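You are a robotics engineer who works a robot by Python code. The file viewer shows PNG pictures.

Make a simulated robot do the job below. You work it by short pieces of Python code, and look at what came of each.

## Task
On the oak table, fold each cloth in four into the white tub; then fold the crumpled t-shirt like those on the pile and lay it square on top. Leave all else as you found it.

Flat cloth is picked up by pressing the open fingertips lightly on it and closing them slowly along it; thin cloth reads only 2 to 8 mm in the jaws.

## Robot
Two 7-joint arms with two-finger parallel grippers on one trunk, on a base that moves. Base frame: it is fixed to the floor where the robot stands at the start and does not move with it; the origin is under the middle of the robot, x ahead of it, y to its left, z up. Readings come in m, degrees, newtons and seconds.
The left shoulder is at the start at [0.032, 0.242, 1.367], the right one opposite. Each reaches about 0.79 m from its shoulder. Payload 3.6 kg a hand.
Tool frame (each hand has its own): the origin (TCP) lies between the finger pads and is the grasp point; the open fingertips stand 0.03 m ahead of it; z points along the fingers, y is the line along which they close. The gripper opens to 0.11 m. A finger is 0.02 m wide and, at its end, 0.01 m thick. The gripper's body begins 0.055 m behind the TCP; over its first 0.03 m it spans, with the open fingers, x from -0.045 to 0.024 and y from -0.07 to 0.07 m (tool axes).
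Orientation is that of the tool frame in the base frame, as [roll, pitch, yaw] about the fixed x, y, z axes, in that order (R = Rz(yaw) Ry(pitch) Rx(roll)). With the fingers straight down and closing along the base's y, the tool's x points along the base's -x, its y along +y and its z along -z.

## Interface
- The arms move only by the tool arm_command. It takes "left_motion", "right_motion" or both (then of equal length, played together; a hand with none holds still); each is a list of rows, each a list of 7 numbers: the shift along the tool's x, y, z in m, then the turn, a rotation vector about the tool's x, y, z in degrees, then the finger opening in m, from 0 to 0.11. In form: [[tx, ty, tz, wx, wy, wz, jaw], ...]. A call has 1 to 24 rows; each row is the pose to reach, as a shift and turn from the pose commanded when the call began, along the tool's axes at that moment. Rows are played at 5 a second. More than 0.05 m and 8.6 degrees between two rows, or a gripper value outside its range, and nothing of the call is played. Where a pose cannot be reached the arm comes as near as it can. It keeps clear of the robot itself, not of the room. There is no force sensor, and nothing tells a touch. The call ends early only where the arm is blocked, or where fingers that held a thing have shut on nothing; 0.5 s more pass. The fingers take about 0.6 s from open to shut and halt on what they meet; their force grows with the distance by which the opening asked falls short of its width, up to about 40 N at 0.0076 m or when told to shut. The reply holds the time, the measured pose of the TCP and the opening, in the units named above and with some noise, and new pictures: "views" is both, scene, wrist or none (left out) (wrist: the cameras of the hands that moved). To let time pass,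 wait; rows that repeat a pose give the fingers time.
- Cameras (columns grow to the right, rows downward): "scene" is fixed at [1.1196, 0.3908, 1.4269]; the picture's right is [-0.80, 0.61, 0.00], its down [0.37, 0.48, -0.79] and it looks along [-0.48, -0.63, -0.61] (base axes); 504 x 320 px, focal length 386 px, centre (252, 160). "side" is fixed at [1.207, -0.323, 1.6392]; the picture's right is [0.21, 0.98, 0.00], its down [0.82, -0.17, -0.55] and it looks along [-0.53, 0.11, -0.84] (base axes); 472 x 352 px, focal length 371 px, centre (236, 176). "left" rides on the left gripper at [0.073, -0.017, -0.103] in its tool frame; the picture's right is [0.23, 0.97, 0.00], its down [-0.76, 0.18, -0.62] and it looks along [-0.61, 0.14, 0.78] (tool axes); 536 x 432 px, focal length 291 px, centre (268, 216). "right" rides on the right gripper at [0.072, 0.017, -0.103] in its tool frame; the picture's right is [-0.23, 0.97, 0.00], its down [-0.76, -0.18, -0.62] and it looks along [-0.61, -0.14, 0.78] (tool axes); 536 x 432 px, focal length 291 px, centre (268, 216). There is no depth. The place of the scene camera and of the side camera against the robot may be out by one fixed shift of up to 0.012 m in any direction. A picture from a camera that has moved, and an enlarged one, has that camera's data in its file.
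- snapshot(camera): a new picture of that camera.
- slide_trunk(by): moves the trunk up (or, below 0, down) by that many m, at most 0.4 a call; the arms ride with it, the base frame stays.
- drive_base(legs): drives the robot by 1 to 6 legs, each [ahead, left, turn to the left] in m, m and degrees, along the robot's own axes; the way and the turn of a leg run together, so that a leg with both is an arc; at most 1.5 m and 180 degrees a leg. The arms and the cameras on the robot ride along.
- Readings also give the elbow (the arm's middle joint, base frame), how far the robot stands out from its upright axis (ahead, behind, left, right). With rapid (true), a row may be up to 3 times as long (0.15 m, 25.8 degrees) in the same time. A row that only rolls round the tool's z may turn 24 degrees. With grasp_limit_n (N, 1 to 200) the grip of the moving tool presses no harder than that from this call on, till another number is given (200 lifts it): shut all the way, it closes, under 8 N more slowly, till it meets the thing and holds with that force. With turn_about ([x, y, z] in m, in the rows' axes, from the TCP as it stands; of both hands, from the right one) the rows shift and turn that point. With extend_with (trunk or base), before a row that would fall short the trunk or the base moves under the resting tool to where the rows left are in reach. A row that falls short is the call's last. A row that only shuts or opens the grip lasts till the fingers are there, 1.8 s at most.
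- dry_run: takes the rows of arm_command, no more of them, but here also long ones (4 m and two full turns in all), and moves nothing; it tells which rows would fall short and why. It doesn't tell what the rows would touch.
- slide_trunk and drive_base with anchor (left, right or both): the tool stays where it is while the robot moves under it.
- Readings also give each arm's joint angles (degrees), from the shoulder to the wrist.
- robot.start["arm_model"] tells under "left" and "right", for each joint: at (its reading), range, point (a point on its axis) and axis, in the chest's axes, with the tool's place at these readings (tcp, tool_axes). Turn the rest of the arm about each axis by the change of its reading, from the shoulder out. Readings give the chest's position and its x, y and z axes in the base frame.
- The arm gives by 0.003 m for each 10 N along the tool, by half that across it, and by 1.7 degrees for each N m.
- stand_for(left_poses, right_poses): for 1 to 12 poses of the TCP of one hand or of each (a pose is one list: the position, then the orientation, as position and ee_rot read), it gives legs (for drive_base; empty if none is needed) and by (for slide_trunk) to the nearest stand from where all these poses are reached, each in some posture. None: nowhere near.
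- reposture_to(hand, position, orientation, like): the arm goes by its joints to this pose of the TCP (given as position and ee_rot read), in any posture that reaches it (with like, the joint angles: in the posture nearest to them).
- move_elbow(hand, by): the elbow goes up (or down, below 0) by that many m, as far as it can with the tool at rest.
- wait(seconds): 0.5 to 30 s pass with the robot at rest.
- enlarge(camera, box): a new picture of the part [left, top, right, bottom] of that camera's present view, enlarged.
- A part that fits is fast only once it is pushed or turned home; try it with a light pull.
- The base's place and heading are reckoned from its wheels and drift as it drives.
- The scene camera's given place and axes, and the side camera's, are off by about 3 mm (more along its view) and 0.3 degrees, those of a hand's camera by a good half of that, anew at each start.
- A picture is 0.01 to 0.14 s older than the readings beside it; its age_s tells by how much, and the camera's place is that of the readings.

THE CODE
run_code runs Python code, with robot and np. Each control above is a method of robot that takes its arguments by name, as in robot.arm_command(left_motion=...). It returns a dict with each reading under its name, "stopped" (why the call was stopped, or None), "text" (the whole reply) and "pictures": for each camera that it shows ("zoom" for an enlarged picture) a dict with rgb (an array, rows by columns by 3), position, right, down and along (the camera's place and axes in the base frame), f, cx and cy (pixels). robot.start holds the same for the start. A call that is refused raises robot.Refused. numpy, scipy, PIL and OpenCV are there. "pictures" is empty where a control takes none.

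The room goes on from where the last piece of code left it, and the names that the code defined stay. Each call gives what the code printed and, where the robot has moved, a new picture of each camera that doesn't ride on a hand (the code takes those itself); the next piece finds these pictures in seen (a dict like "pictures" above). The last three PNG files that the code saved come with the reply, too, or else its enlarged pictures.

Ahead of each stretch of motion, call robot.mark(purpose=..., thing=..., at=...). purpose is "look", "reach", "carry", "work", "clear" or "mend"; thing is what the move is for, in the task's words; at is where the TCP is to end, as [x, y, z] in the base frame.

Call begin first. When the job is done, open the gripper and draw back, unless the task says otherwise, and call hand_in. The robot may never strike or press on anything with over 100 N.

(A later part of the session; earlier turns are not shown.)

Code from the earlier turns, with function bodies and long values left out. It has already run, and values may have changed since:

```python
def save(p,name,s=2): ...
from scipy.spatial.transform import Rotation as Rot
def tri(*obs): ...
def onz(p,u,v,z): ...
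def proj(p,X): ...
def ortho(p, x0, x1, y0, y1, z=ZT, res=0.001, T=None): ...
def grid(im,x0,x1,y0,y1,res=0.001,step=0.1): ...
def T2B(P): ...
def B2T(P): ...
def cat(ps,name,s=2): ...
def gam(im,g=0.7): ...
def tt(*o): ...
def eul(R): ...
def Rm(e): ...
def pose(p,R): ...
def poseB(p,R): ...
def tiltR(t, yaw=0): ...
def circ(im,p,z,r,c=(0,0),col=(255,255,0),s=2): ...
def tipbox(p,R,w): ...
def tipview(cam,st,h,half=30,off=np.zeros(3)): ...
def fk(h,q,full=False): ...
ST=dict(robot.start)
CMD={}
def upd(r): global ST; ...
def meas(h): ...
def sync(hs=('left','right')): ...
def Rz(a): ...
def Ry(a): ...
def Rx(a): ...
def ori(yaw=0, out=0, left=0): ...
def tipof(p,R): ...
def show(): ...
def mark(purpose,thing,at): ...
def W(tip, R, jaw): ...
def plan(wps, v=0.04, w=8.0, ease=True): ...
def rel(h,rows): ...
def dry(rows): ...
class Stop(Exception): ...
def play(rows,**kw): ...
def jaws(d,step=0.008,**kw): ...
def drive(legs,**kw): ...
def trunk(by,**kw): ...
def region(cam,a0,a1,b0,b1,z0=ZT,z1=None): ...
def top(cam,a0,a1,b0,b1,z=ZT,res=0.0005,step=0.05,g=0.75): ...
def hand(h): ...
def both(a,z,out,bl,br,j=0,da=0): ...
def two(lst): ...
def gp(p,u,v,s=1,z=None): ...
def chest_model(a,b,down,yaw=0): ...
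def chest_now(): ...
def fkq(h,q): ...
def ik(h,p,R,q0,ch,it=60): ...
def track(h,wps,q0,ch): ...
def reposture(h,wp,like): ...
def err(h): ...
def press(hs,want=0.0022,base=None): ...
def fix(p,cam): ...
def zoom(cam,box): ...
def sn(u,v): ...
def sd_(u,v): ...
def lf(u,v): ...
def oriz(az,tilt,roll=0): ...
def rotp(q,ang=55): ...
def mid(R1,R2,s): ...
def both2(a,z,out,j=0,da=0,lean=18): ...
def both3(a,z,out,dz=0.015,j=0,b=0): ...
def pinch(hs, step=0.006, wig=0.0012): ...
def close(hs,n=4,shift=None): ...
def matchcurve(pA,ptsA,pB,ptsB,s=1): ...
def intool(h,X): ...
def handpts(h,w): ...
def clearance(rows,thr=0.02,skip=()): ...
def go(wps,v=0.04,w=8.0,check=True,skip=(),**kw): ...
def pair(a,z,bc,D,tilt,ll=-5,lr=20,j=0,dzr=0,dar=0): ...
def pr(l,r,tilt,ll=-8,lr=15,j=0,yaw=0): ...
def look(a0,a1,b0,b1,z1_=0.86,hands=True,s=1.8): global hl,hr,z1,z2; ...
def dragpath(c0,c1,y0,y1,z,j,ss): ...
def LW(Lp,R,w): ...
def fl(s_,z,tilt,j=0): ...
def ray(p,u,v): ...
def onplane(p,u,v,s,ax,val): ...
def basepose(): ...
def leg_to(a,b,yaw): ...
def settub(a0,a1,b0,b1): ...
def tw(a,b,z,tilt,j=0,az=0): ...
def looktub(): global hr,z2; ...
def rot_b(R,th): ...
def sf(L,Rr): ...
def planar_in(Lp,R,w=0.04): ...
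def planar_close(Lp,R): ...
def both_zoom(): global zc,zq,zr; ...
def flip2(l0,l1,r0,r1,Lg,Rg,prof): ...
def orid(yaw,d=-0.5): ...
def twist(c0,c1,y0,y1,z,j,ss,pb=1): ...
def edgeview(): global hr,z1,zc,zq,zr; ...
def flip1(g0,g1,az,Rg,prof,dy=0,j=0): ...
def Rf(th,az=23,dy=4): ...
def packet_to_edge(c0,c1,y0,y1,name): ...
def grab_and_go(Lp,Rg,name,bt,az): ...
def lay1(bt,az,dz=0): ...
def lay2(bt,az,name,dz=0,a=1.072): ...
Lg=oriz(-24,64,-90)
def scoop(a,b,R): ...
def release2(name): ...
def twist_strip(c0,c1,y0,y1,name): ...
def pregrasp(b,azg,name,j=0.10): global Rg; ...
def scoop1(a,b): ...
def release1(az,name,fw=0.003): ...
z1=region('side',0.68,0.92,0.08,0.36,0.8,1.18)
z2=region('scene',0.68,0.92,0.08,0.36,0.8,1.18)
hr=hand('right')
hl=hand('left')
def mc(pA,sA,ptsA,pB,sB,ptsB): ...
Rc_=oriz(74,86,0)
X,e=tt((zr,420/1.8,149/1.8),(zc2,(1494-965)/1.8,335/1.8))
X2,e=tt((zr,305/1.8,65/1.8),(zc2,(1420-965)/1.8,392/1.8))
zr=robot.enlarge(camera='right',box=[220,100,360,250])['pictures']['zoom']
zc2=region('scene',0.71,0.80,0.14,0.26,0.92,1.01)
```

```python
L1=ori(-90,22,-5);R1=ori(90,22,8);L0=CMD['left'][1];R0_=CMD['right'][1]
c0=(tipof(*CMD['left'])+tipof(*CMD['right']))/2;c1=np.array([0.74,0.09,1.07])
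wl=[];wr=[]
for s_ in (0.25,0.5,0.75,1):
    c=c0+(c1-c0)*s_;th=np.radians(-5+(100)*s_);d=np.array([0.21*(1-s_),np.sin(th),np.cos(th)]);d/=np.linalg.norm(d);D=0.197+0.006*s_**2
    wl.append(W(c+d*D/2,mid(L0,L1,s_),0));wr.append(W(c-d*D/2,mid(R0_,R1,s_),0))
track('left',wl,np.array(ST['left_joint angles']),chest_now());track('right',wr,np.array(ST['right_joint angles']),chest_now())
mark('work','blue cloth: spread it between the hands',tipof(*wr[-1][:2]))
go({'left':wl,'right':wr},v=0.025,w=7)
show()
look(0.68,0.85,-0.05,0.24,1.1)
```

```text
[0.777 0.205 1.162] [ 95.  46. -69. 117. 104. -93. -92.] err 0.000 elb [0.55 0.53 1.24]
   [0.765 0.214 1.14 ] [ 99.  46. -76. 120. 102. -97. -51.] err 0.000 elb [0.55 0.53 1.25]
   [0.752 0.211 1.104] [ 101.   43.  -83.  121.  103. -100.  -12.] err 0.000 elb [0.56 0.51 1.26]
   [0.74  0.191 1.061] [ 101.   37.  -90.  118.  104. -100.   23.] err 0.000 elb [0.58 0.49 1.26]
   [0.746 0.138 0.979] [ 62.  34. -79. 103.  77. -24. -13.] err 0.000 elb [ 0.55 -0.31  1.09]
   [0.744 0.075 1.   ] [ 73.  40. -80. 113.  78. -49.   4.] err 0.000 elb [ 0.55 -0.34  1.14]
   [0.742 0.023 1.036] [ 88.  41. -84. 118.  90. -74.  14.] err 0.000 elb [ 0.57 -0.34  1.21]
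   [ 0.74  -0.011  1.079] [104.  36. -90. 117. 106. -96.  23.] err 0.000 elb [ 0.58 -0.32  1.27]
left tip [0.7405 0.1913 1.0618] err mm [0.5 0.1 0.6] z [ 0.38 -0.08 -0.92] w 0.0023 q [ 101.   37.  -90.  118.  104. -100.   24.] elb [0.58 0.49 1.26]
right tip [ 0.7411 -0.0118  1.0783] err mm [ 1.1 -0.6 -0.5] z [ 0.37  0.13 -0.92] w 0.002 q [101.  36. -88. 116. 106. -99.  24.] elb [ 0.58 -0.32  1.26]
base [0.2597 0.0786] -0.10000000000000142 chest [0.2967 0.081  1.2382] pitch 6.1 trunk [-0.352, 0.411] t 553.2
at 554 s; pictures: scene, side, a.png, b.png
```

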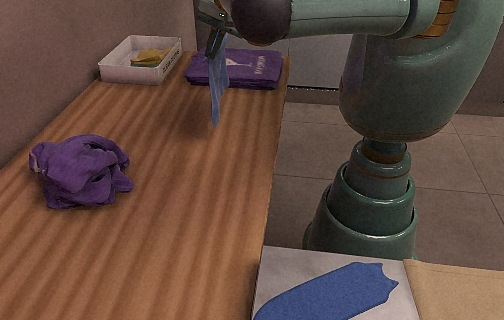

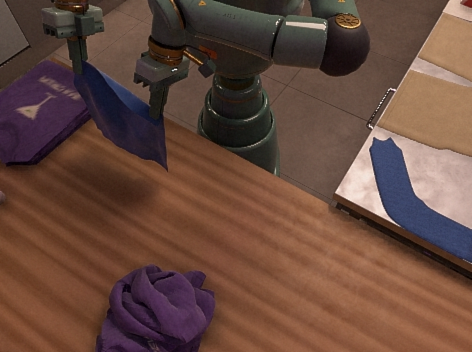

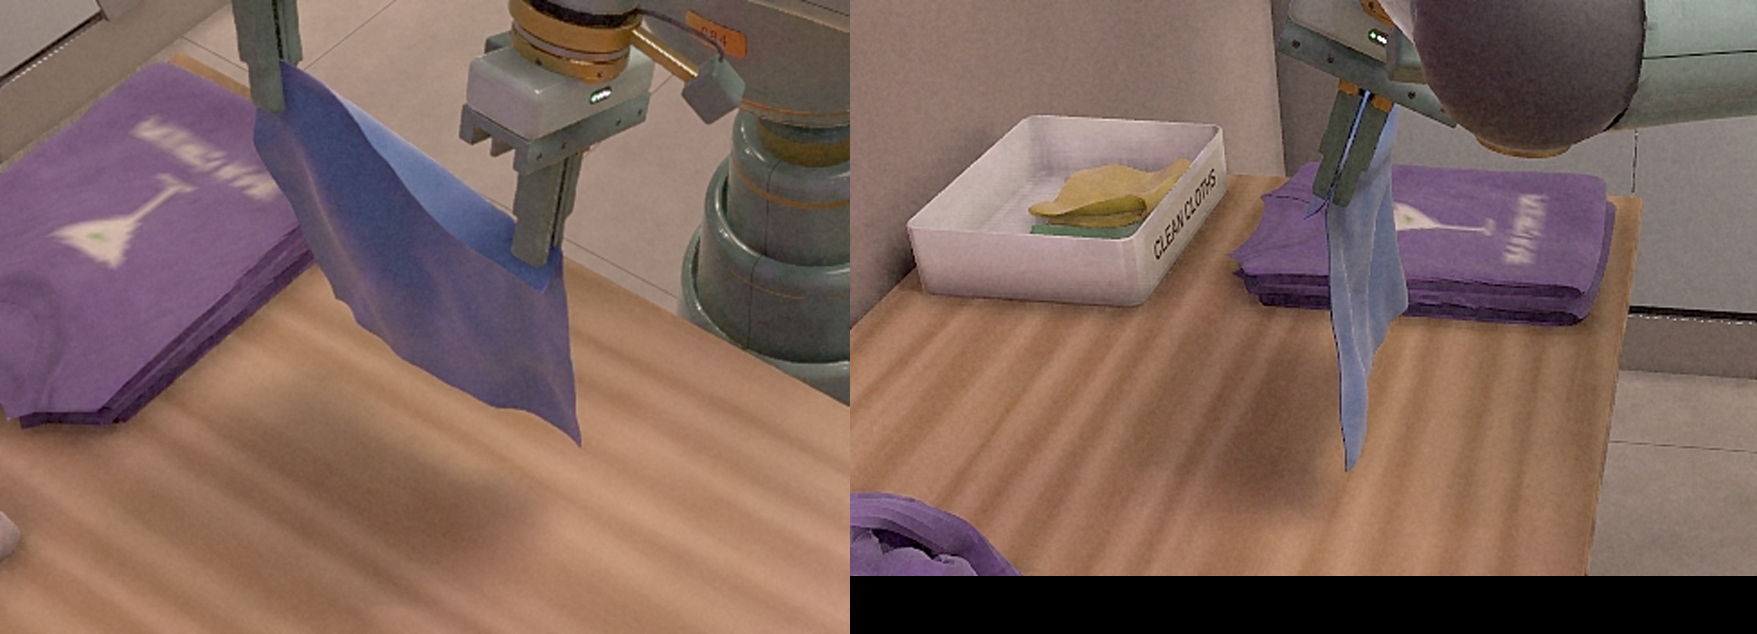

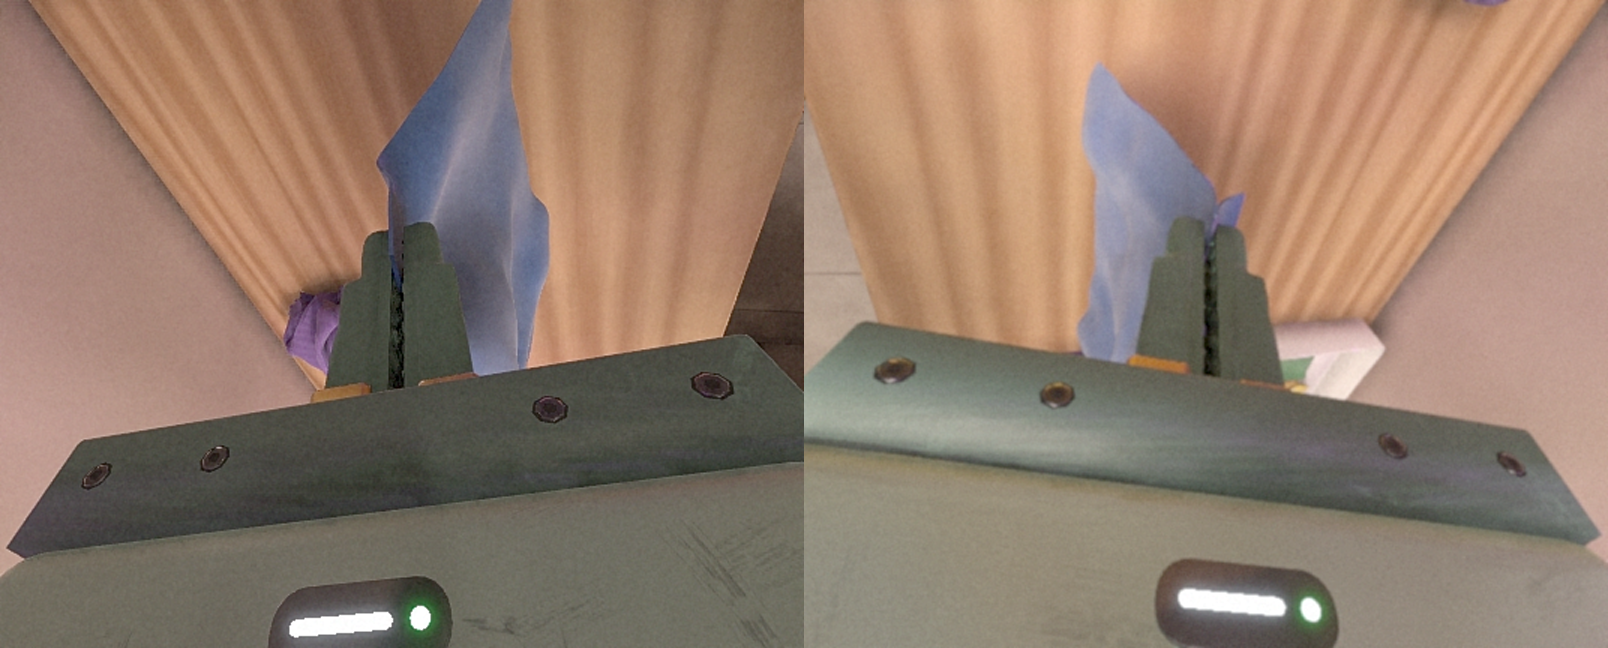

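```python
s=1.8
print('LL',tt((z1,580/s,445/s),(z2,(1350-850)/s,471/s)))
print('LR',tt((z1,336/s,297/s),(z2,(1407-850)/s,310/s)))
print('LR',tt((z1,336/s,297/s),(hl,(1080-804)/1.5,335/1.5)))
print('LL',tt((z1,580/s,445/s),(hl,(1100-804)/1.5,63/1.5)))
print('tail',tt((z1,544/s,292/s),(z2,(1305-850)/s,218/s),(hl,(1242-804)/1.5,193/1.5)))
print(proj(hr,T2B([0.73,0.2,0.87]))*1.5)
```

```text
LL (array([0.7396, 0.1868, 0.8524]), array([0.0004, 0.0004]))
LR (array([ 0.7408, -0.0572,  0.8603]), array([0.0032, 0.0032]))
LR (array([ 0.7444, -0.048 ,  0.8741]), array([0.0004, 0.0004]))
LL (array([0.7428, 0.1898, 0.86  ]), array([0.0008, 0.0008]))
tail (array([0.752 , 0.2087, 1.0518]), array([0.0006, 0.0006, 0.0008]))
[546.4686 284.0224]
at 554 s; pictures: none, as the robot has not moved
```

```python
za=region('side',0.70,0.78,-0.08,0.03,0.84,0.92);zb=region('scene',0.70,0.78,-0.08,0.03,0.84,0.92)
cat([gam(za['rgb'],0.6),gam(zb['rgb'],0.7)],'a.png',1.8)
zq=robot.enlarge(camera='left',box=[150,170,260,260])['pictures']['zoom']
cat([gam(zq['rgb'],0.8)],'b.png',1.8)
```

```text
at 554 s; pictures: a.png, b.png
```

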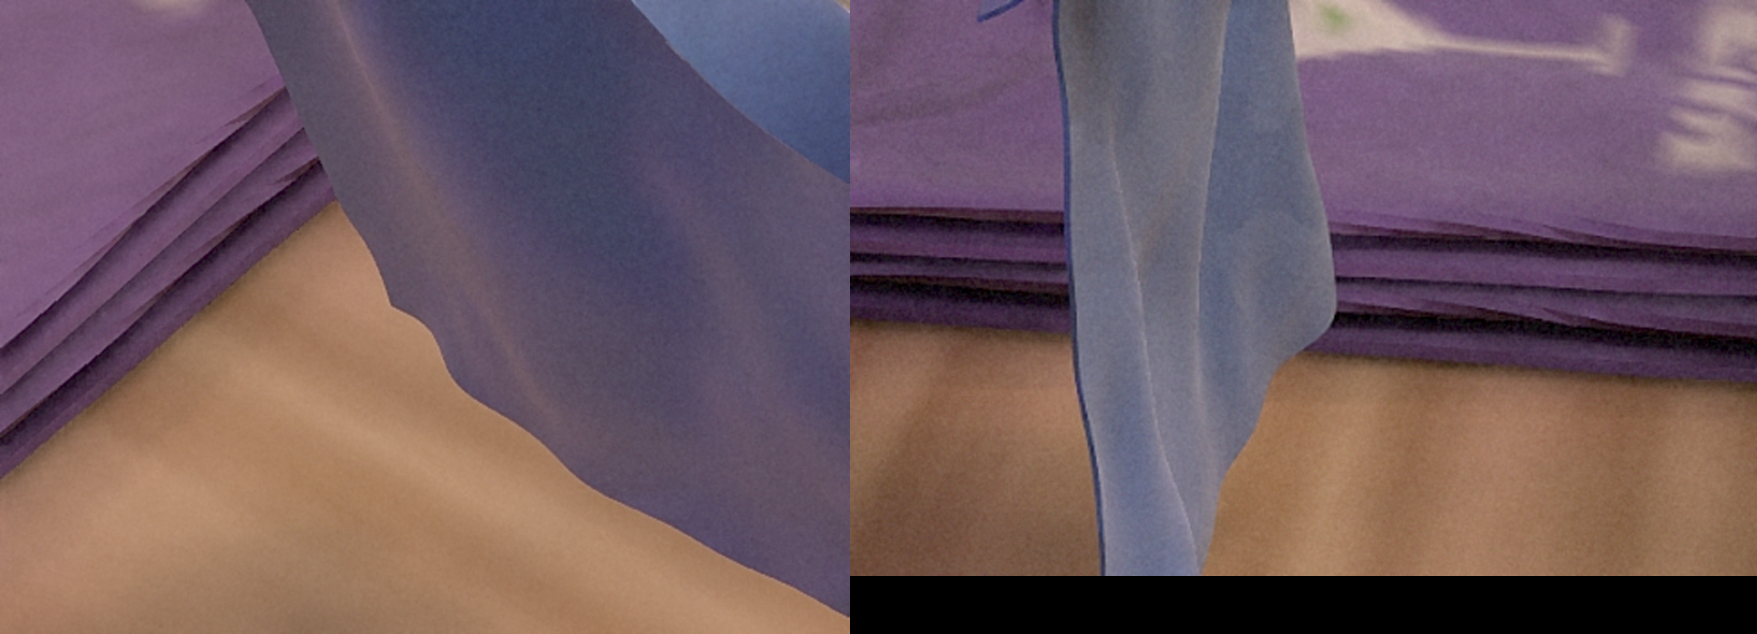

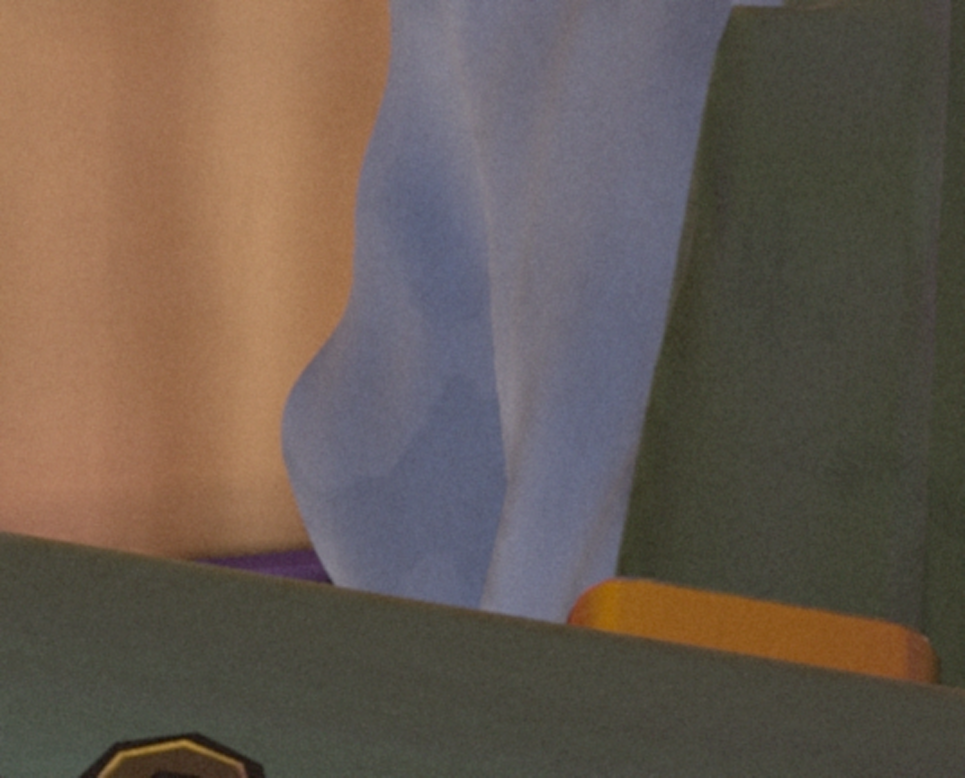

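```python
bc=0.088;D=0.206
path=[(0.705,1.03),(0.692,1.005),(0.715,0.981),(0.755,0.948),(0.802,0.898),(0.84,0.858)]
mark('work','blue cloth: first fold',(0.84,bc,0.89))
go(two([pair(a,z,bc,D,22,-5,10,0,dzr=0.010 if z>0.9 else 0.005,dar=0 if z>0.9 else 0.006) for a,z in path]),v=[0.02,0.014,0.014,0.018,0.018,0.018])
look(0.66,0.9,-0.06,0.24,0.88)
cat([top('side',0.62,0.9,-0.08,0.26,z=0.802)],'c.png',1.3)
```

```text
at 559 s; pictures: scene, side, a.png, b.png, c.png
```

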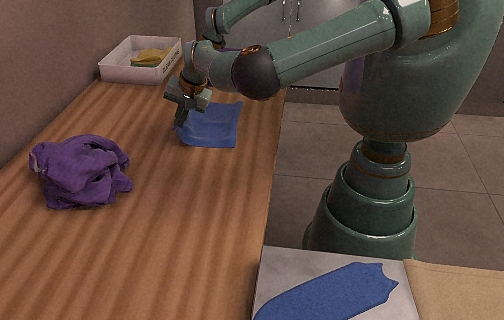

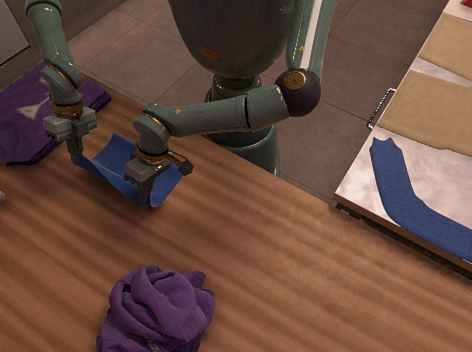

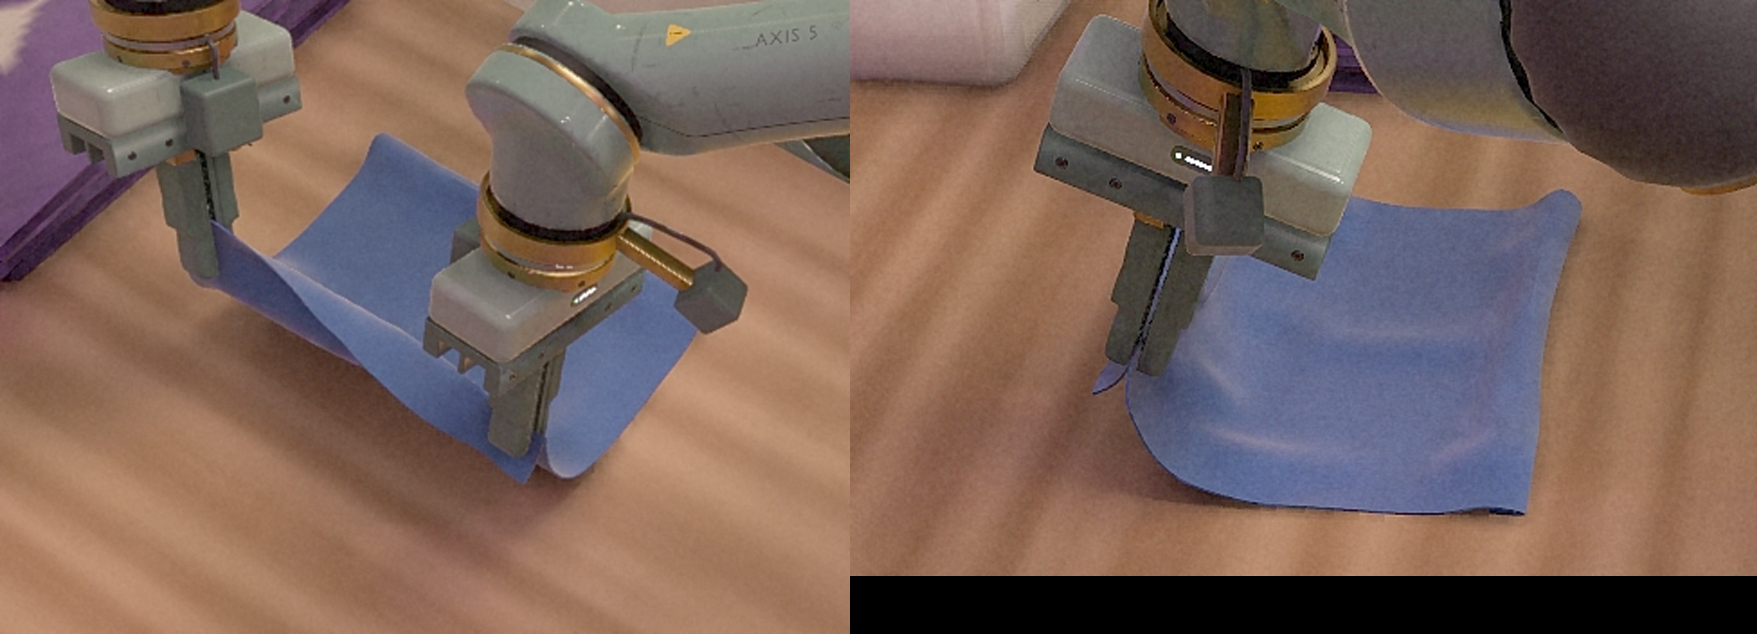

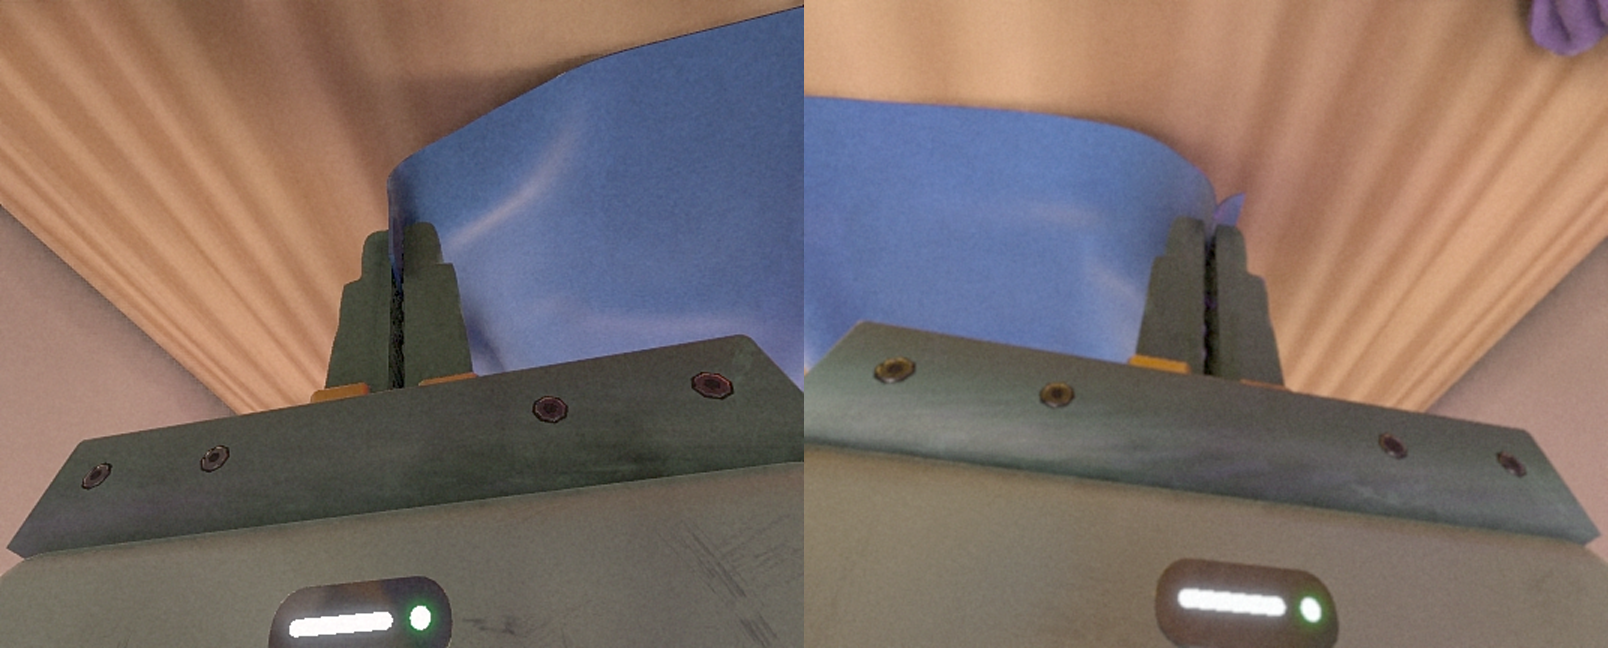

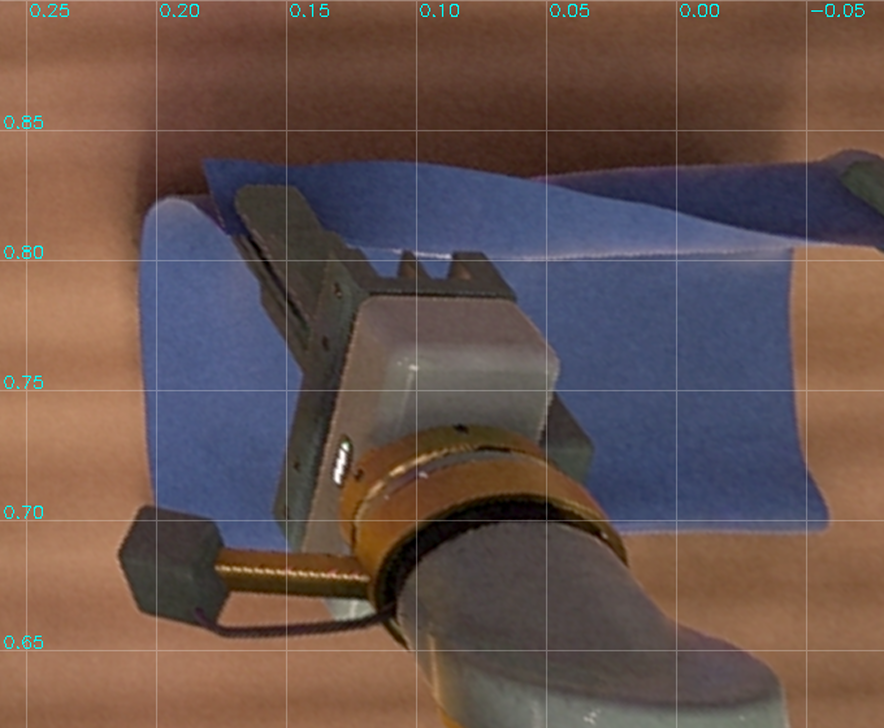

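```python
za=region('scene',0.66,0.76,0.15,0.23,0.8,0.82);zb=region('scene',0.66,0.76,-0.07,0.02,0.8,0.83);zc_=region('side',0.66,0.76,-0.07,0.02,0.8,0.83)
cat([gam(za['rgb'],0.7),gam(zb['rgb'],0.7),gam(zc_['rgb'],0.6)],'a.png',1.3)
print(gp(z2,1526-850,514,1.8,0.801),gp(z2,1478-850,510,1.8,0.801))
```

```text
[0.6814 0.1996 0.801 ] [0.7012 0.1995 0.801 ]
at 559 s; pictures: a.png
```

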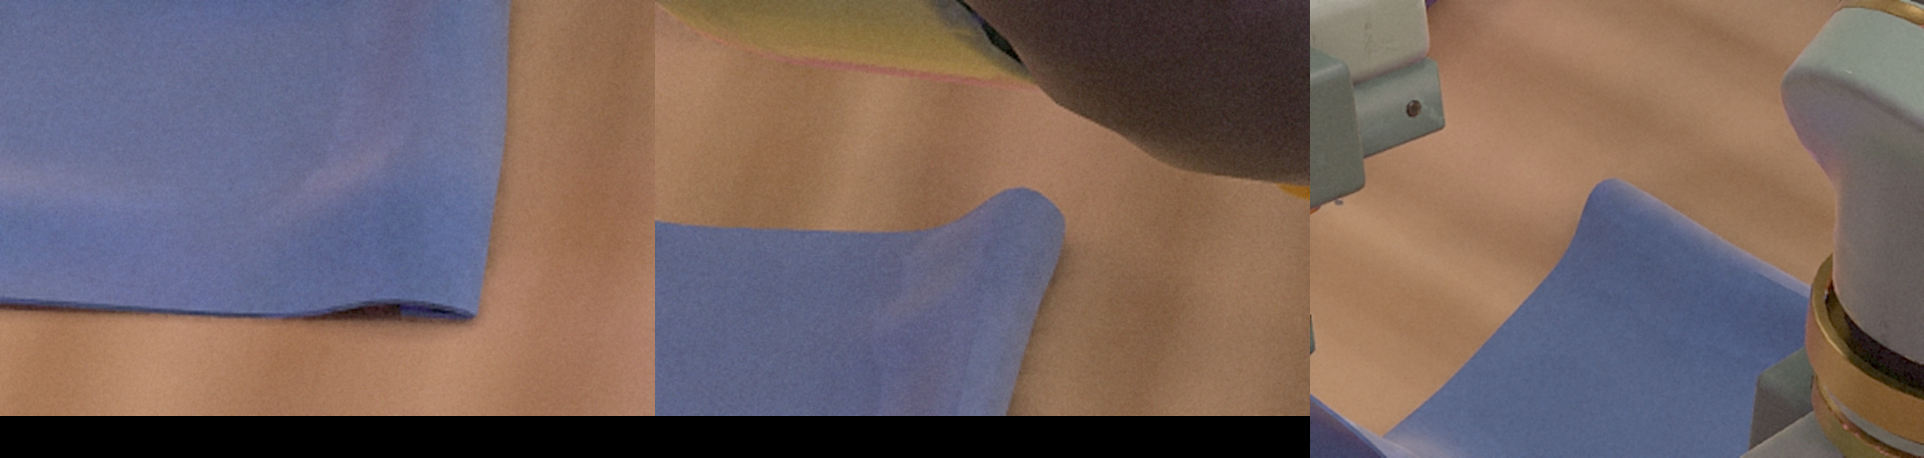

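```python
mark('mend','blue cloth: free the tucked edge',(0.68,bc,1.06))
go(two([pair(a,z,bc,D,22,-5,10,0,dzr=0.010) for a,z in [(0.79,0.925),(0.725,0.985),(0.685,1.02),(0.675,1.03)]]),v=[0.03,0.028,0.02,0.01])
z2=region('scene',0.62,0.78,-0.06,0.22,0.8,0.9);z1=region('side',0.62,0.78,-0.06,0.22,0.8,0.9)
cat([gam(z1['rgb'],0.6),gam(z2['rgb'],0.7)],'a.png',1.8)
```

```text
at 562 s; pictures: scene, side, a.png
```

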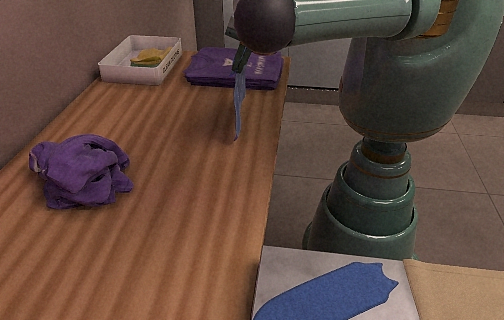

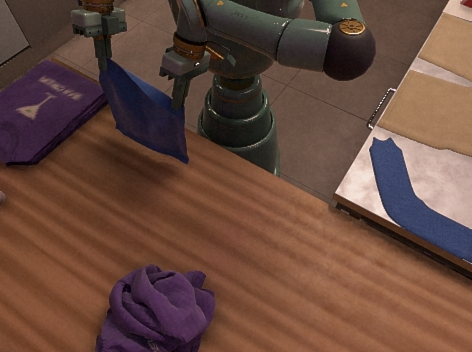

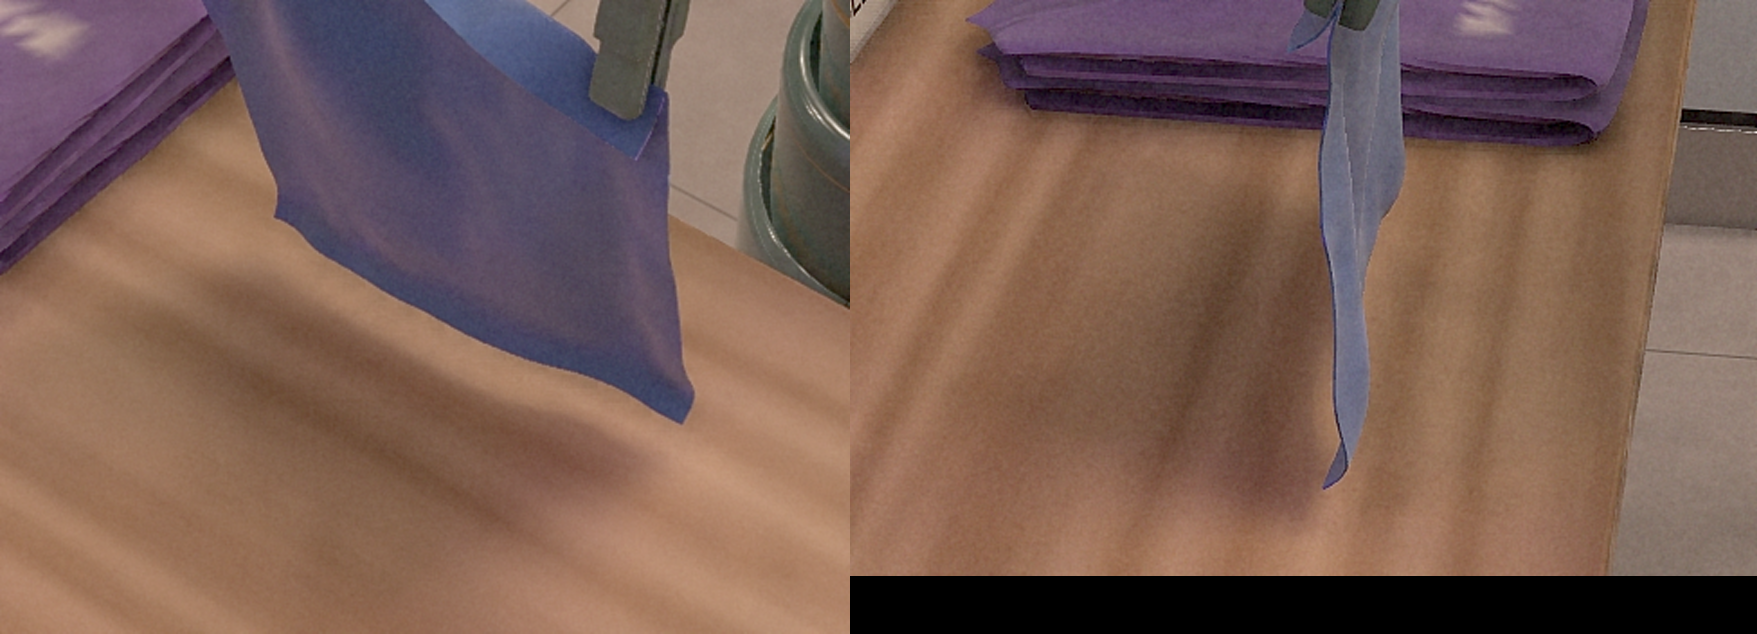

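```python
print(np.round(Lg,3));print(np.round(oriz(-20,65,-90),3))
for az in (10,15,20,25):
    print(az,np.round(Rot.from_matrix(Lg.T@oriz(-az,65,-90)).as_rotvec(degrees=True),1))
import glob,os
print(sorted(os.listdir('/workdir/runs/start0'))[-30:]); print(os.getcwd())
fn=flip2.__code__.co_filename;print(fn)
import linecache
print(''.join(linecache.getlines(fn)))
```

```text
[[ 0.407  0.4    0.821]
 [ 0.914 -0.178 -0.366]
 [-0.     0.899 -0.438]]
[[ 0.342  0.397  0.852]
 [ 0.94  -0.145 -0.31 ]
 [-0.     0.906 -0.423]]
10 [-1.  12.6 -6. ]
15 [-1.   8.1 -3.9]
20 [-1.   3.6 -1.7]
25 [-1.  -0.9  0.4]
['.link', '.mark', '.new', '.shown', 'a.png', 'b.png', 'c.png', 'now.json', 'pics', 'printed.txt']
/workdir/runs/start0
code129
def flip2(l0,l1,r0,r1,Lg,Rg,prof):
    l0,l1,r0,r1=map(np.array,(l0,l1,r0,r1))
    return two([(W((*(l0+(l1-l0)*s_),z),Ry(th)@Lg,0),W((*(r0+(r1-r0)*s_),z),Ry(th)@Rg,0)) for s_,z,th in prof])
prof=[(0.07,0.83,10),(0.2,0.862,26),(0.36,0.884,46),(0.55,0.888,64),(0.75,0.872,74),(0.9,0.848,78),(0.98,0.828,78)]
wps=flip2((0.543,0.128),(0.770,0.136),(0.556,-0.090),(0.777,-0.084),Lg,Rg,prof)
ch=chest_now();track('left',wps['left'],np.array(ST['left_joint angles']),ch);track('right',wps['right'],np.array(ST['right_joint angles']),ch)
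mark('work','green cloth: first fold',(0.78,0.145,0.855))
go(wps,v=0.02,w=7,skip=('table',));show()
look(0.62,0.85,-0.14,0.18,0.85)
at 562 s; pictures: none, as the robot has not moved
```

```python
Lg=oriz(-24,64,-90);Rg=oriz(24,64,90)
La=ori(-90,22,-5);Ra=ori(90,22,10);Le=oriz(-20,62,-90);Re=oriz(22,62,90)
path=[(0.80,1.035,0),(0.805,1.012,0),(0.78,0.987,0.1),(0.735,0.947,0.3),(0.675,0.893,0.6),(0.625,0.852,0.85),(0.588,0.833,1)]
wl=[W((a,bc+D/2,z),mid(La,Le,s_),0) for a,z,s_ in path]
wr=[W((a-0.018*s_,bc-D/2,z+0.012*(1-s_)-0.004*s_),mid(Ra,Re,s_),0) for a,z,s_ in path]
rows=plan({'left':wl,'right':wr},[0.03,0.012,0.016,0.02,0.02,0.02,0.015]);print(clearance(rows),dry(rows))
```

```text
{} every row is in reach
at 563 s; pictures: scene, side
```

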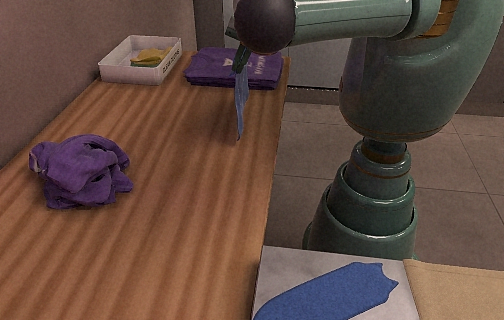

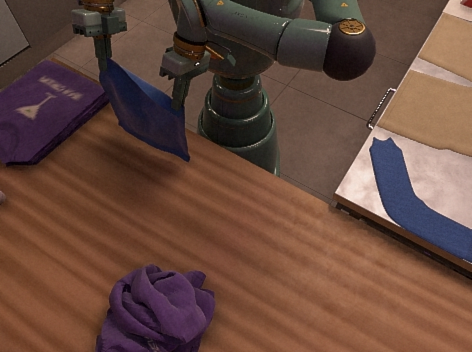

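```python
mark('work','blue cloth: lay it out flat',(0.563,bc,0.845))
play(rows);show()
look(0.53,0.85,-0.06,0.24,0.86)
cat([top('side',0.5,0.85,-0.08,0.26,z=0.802)],'c.png',1.3)
```

```text
left tip [0.5881 0.1908 0.8329] err mm [ 0.1 -0.2 -0.2] z [ 0.83 -0.3  -0.47] w 0.0023 q [  48.   44. -119.  127.  -15.  -94.   41.] elb [0.47 0.52 1.04]
right tip [ 0.5702 -0.0151  0.8289] err mm [ 0.2 -0.1 -0.2] z [ 0.82  0.33 -0.47] w 0.002 q [  44.   42. -118.  127.  -18.  -94.   39.] elb [ 0.46 -0.35  1.03]
base [0.2597 0.0786] -0.10000000000000142 chest [0.2966 0.0808 1.238 ] pitch 6.1 trunk [-0.352, 0.411] t 569.5
at 570 s; pictures: scene, side, a.png, b.png, c.png
```

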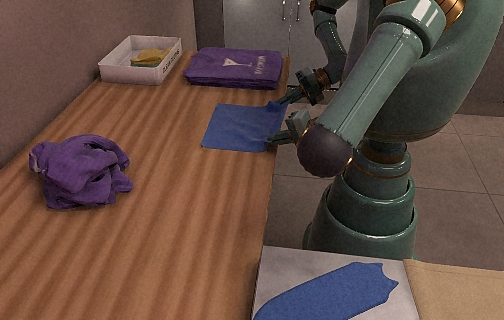

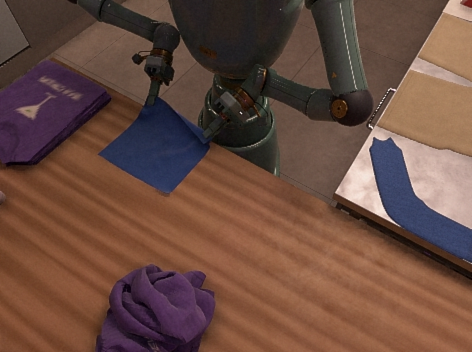

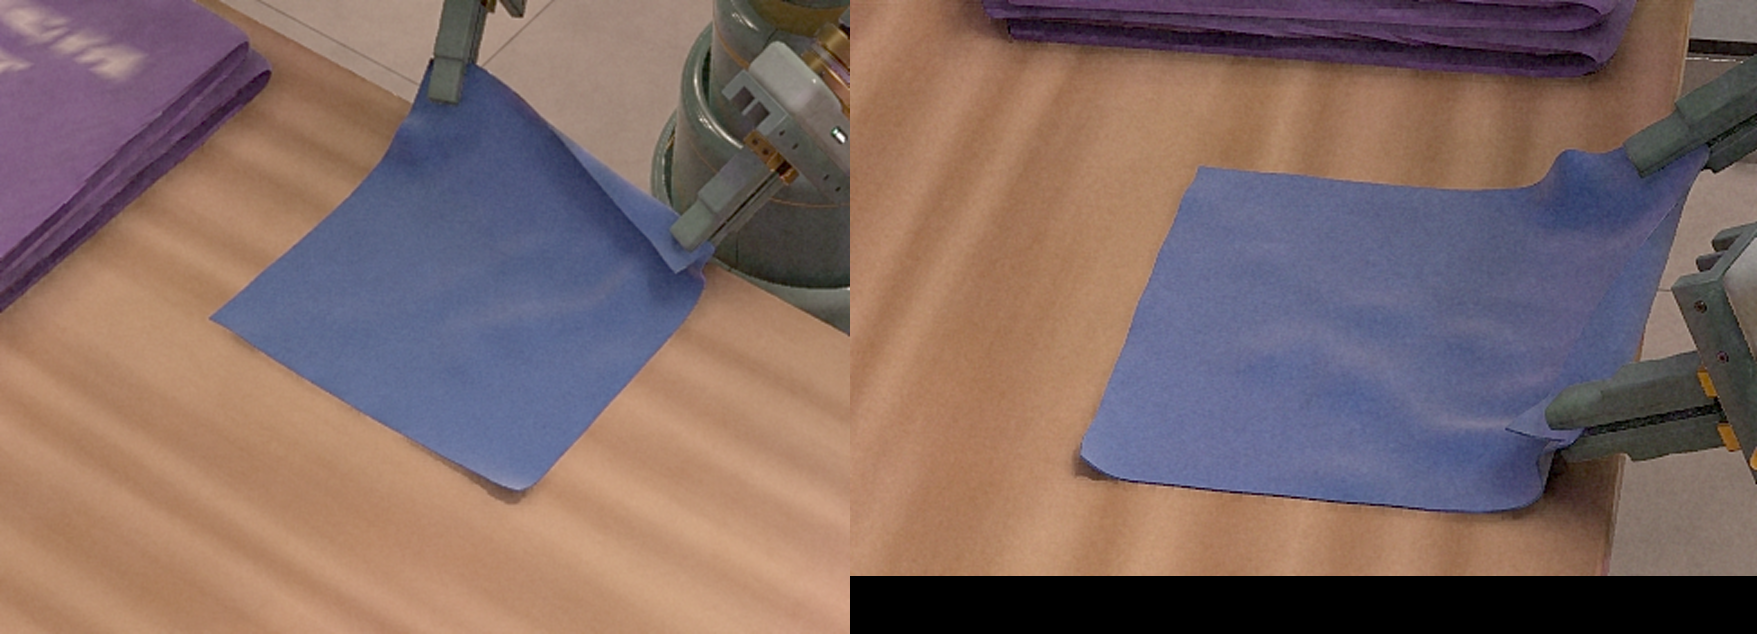

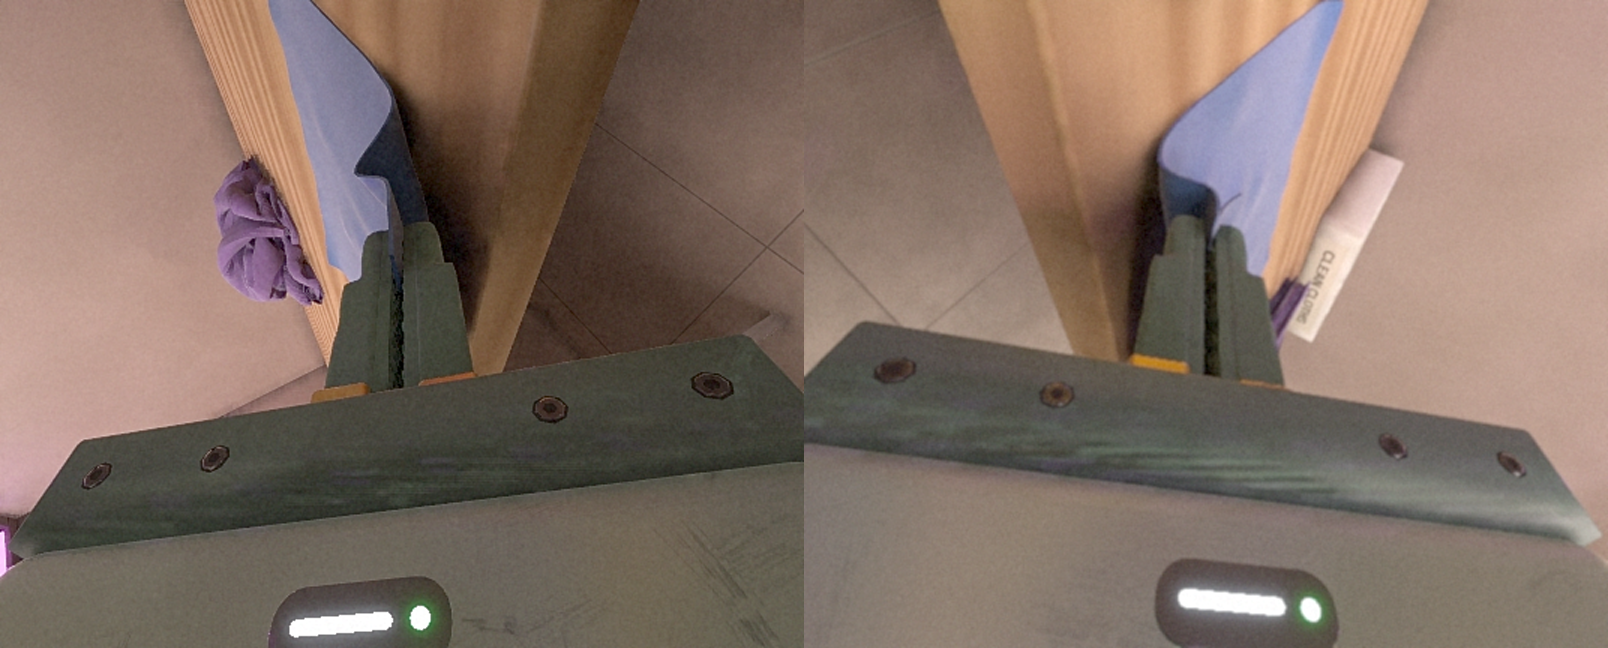

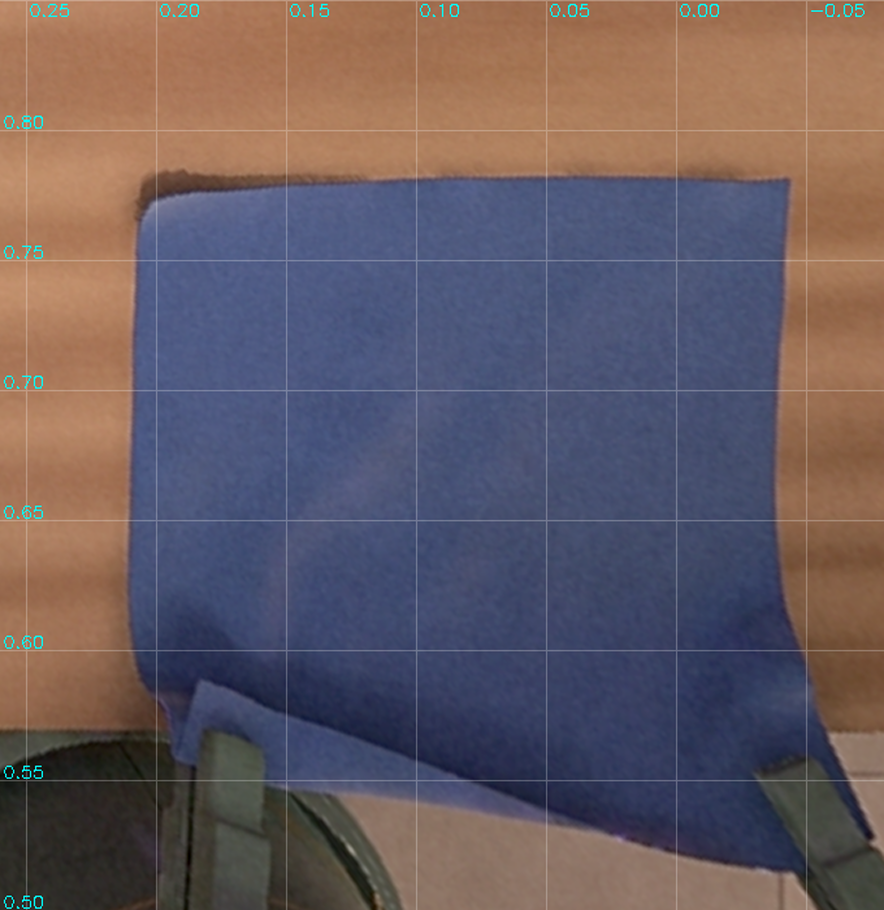

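```python
mark('reach','blue cloth: left corner held flat',(0.55,0.2,0.845))
go({'left':[W((0.575,0.193,0.823),Le,0),LW((0.570,0.195,0.817),Le,0.025),LW((0.566,0.196,0.815),Le,0.05)]},v=0.012)
zq=robot.enlarge(camera='left',box=[180,90,380,260])['pictures']['zoom'];z2=region('scene',0.52,0.63,0.12,0.23,0.79,0.86);z1=region('side',0.52,0.63,0.12,0.23,0.79,0.86)
cat([gam(zq['rgb'],0.7),gam(z2['rgb'],0.7),gam(z1['rgb'],0.6)],'a.png',1.3)
```

```text
at 571 s; pictures: scene, side, a.png
```

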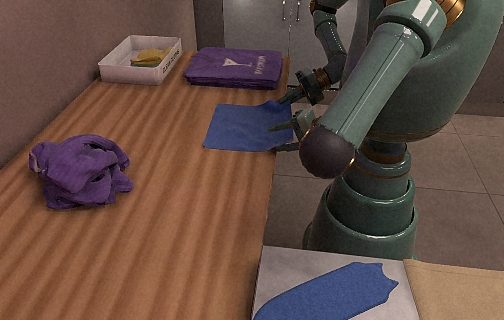

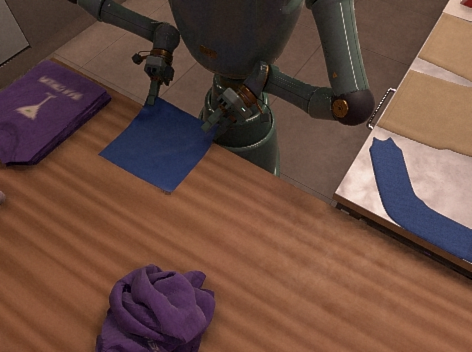

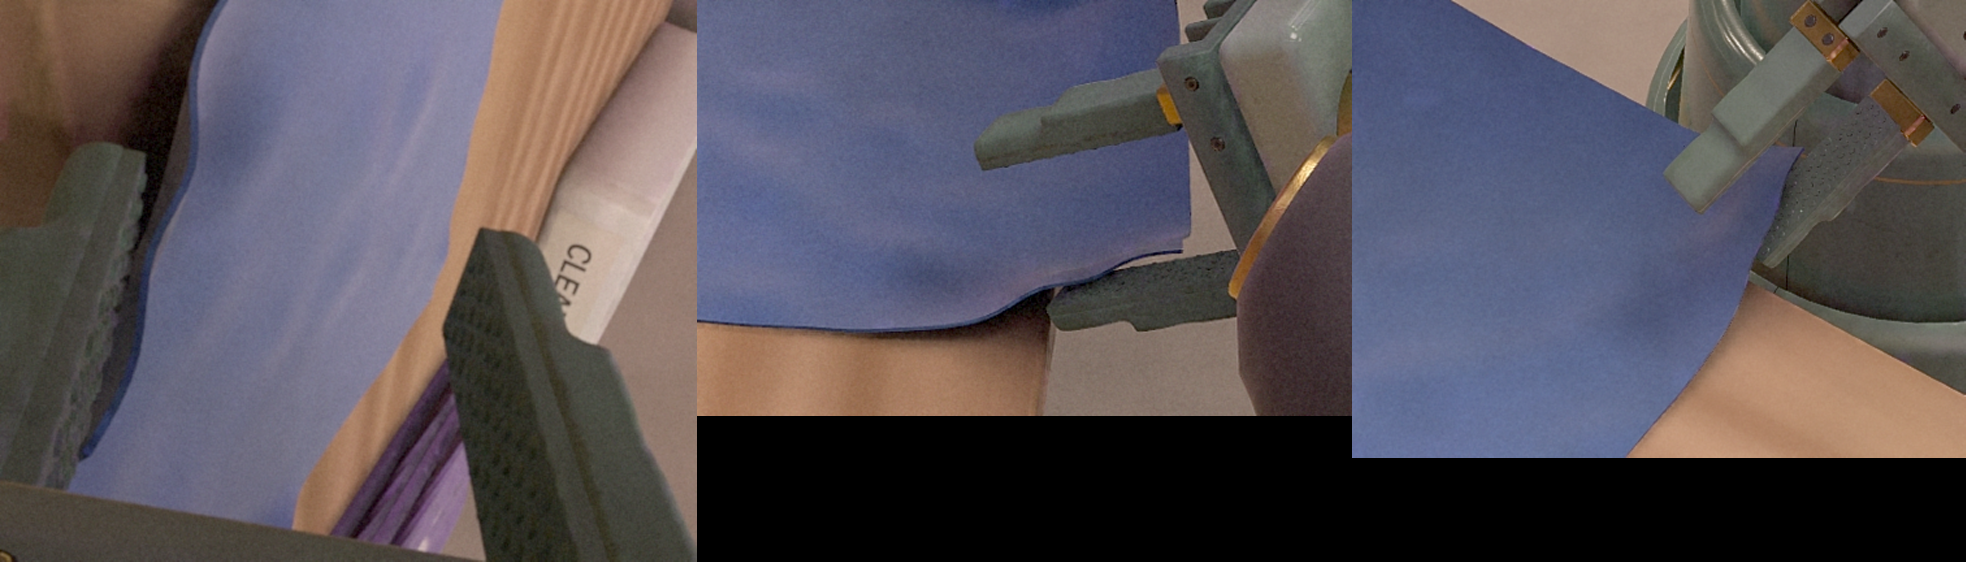

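```python
s=1.3
X,e=tt((z2,(1182-697)/s,251/s),(z1,(1803-1352)/s,148/s),(zq,83/s,455/s));print(X,e,intool('left',X))
print(tt((z2,(1050-697)/s,290/s),(z1,(1752-1352)/s,268/s)))
cat([top('side',0.5,0.85,-0.08,0.26,z=0.802)],'c.png',1.3)
```

```text
[0.5253 0.1974 0.8336] [0.0011 0.0012 0.0019] [-0.0122 -0.0271 -0.0425]
(array([0.568 , 0.2011, 0.8138]), array([0.0032, 0.0032]))
at 571 s; pictures: c.png
```

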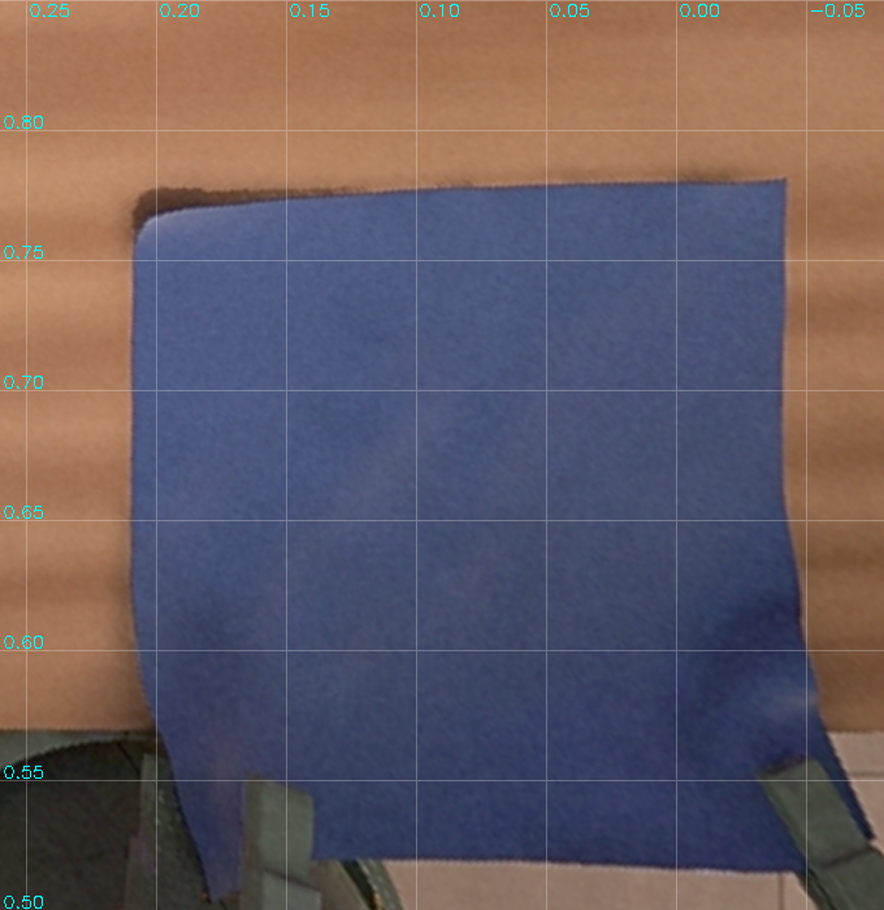

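```python
go({'left':[LW((0.553,0.197,0.803),Le,0.048),LW((0.546,0.186,0.800),Le,0.044),LW((0.548,0.184,0.810),Le,0.024),LW((0.548,0.184,0.818),Le,0.0)]},v=0.01,skip=('table',));print(ST['left_width'])
zq=robot.enlarge(camera='left',box=[180,90,380,260])['pictures']['zoom'];z2=region('scene',0.52,0.63,0.12,0.23,0.79,0.86);z1=region('side',0.52,0.63,0.12,0.23,0.79,0.86)
cat([gam(zq['rgb'],0.7),gam(z2['rgb'],0.7),gam(z1['rgb'],0.6)],'a.png',1.3)
cat([top('side',0.5,0.85,-0.08,0.26,z=0.802),top('side',0.5,0.85,-0.08,0.26,z=0.825)],'c.png',1.2)
```

```text
0.002
at 572 s; pictures: scene, side, a.png, c.png
```

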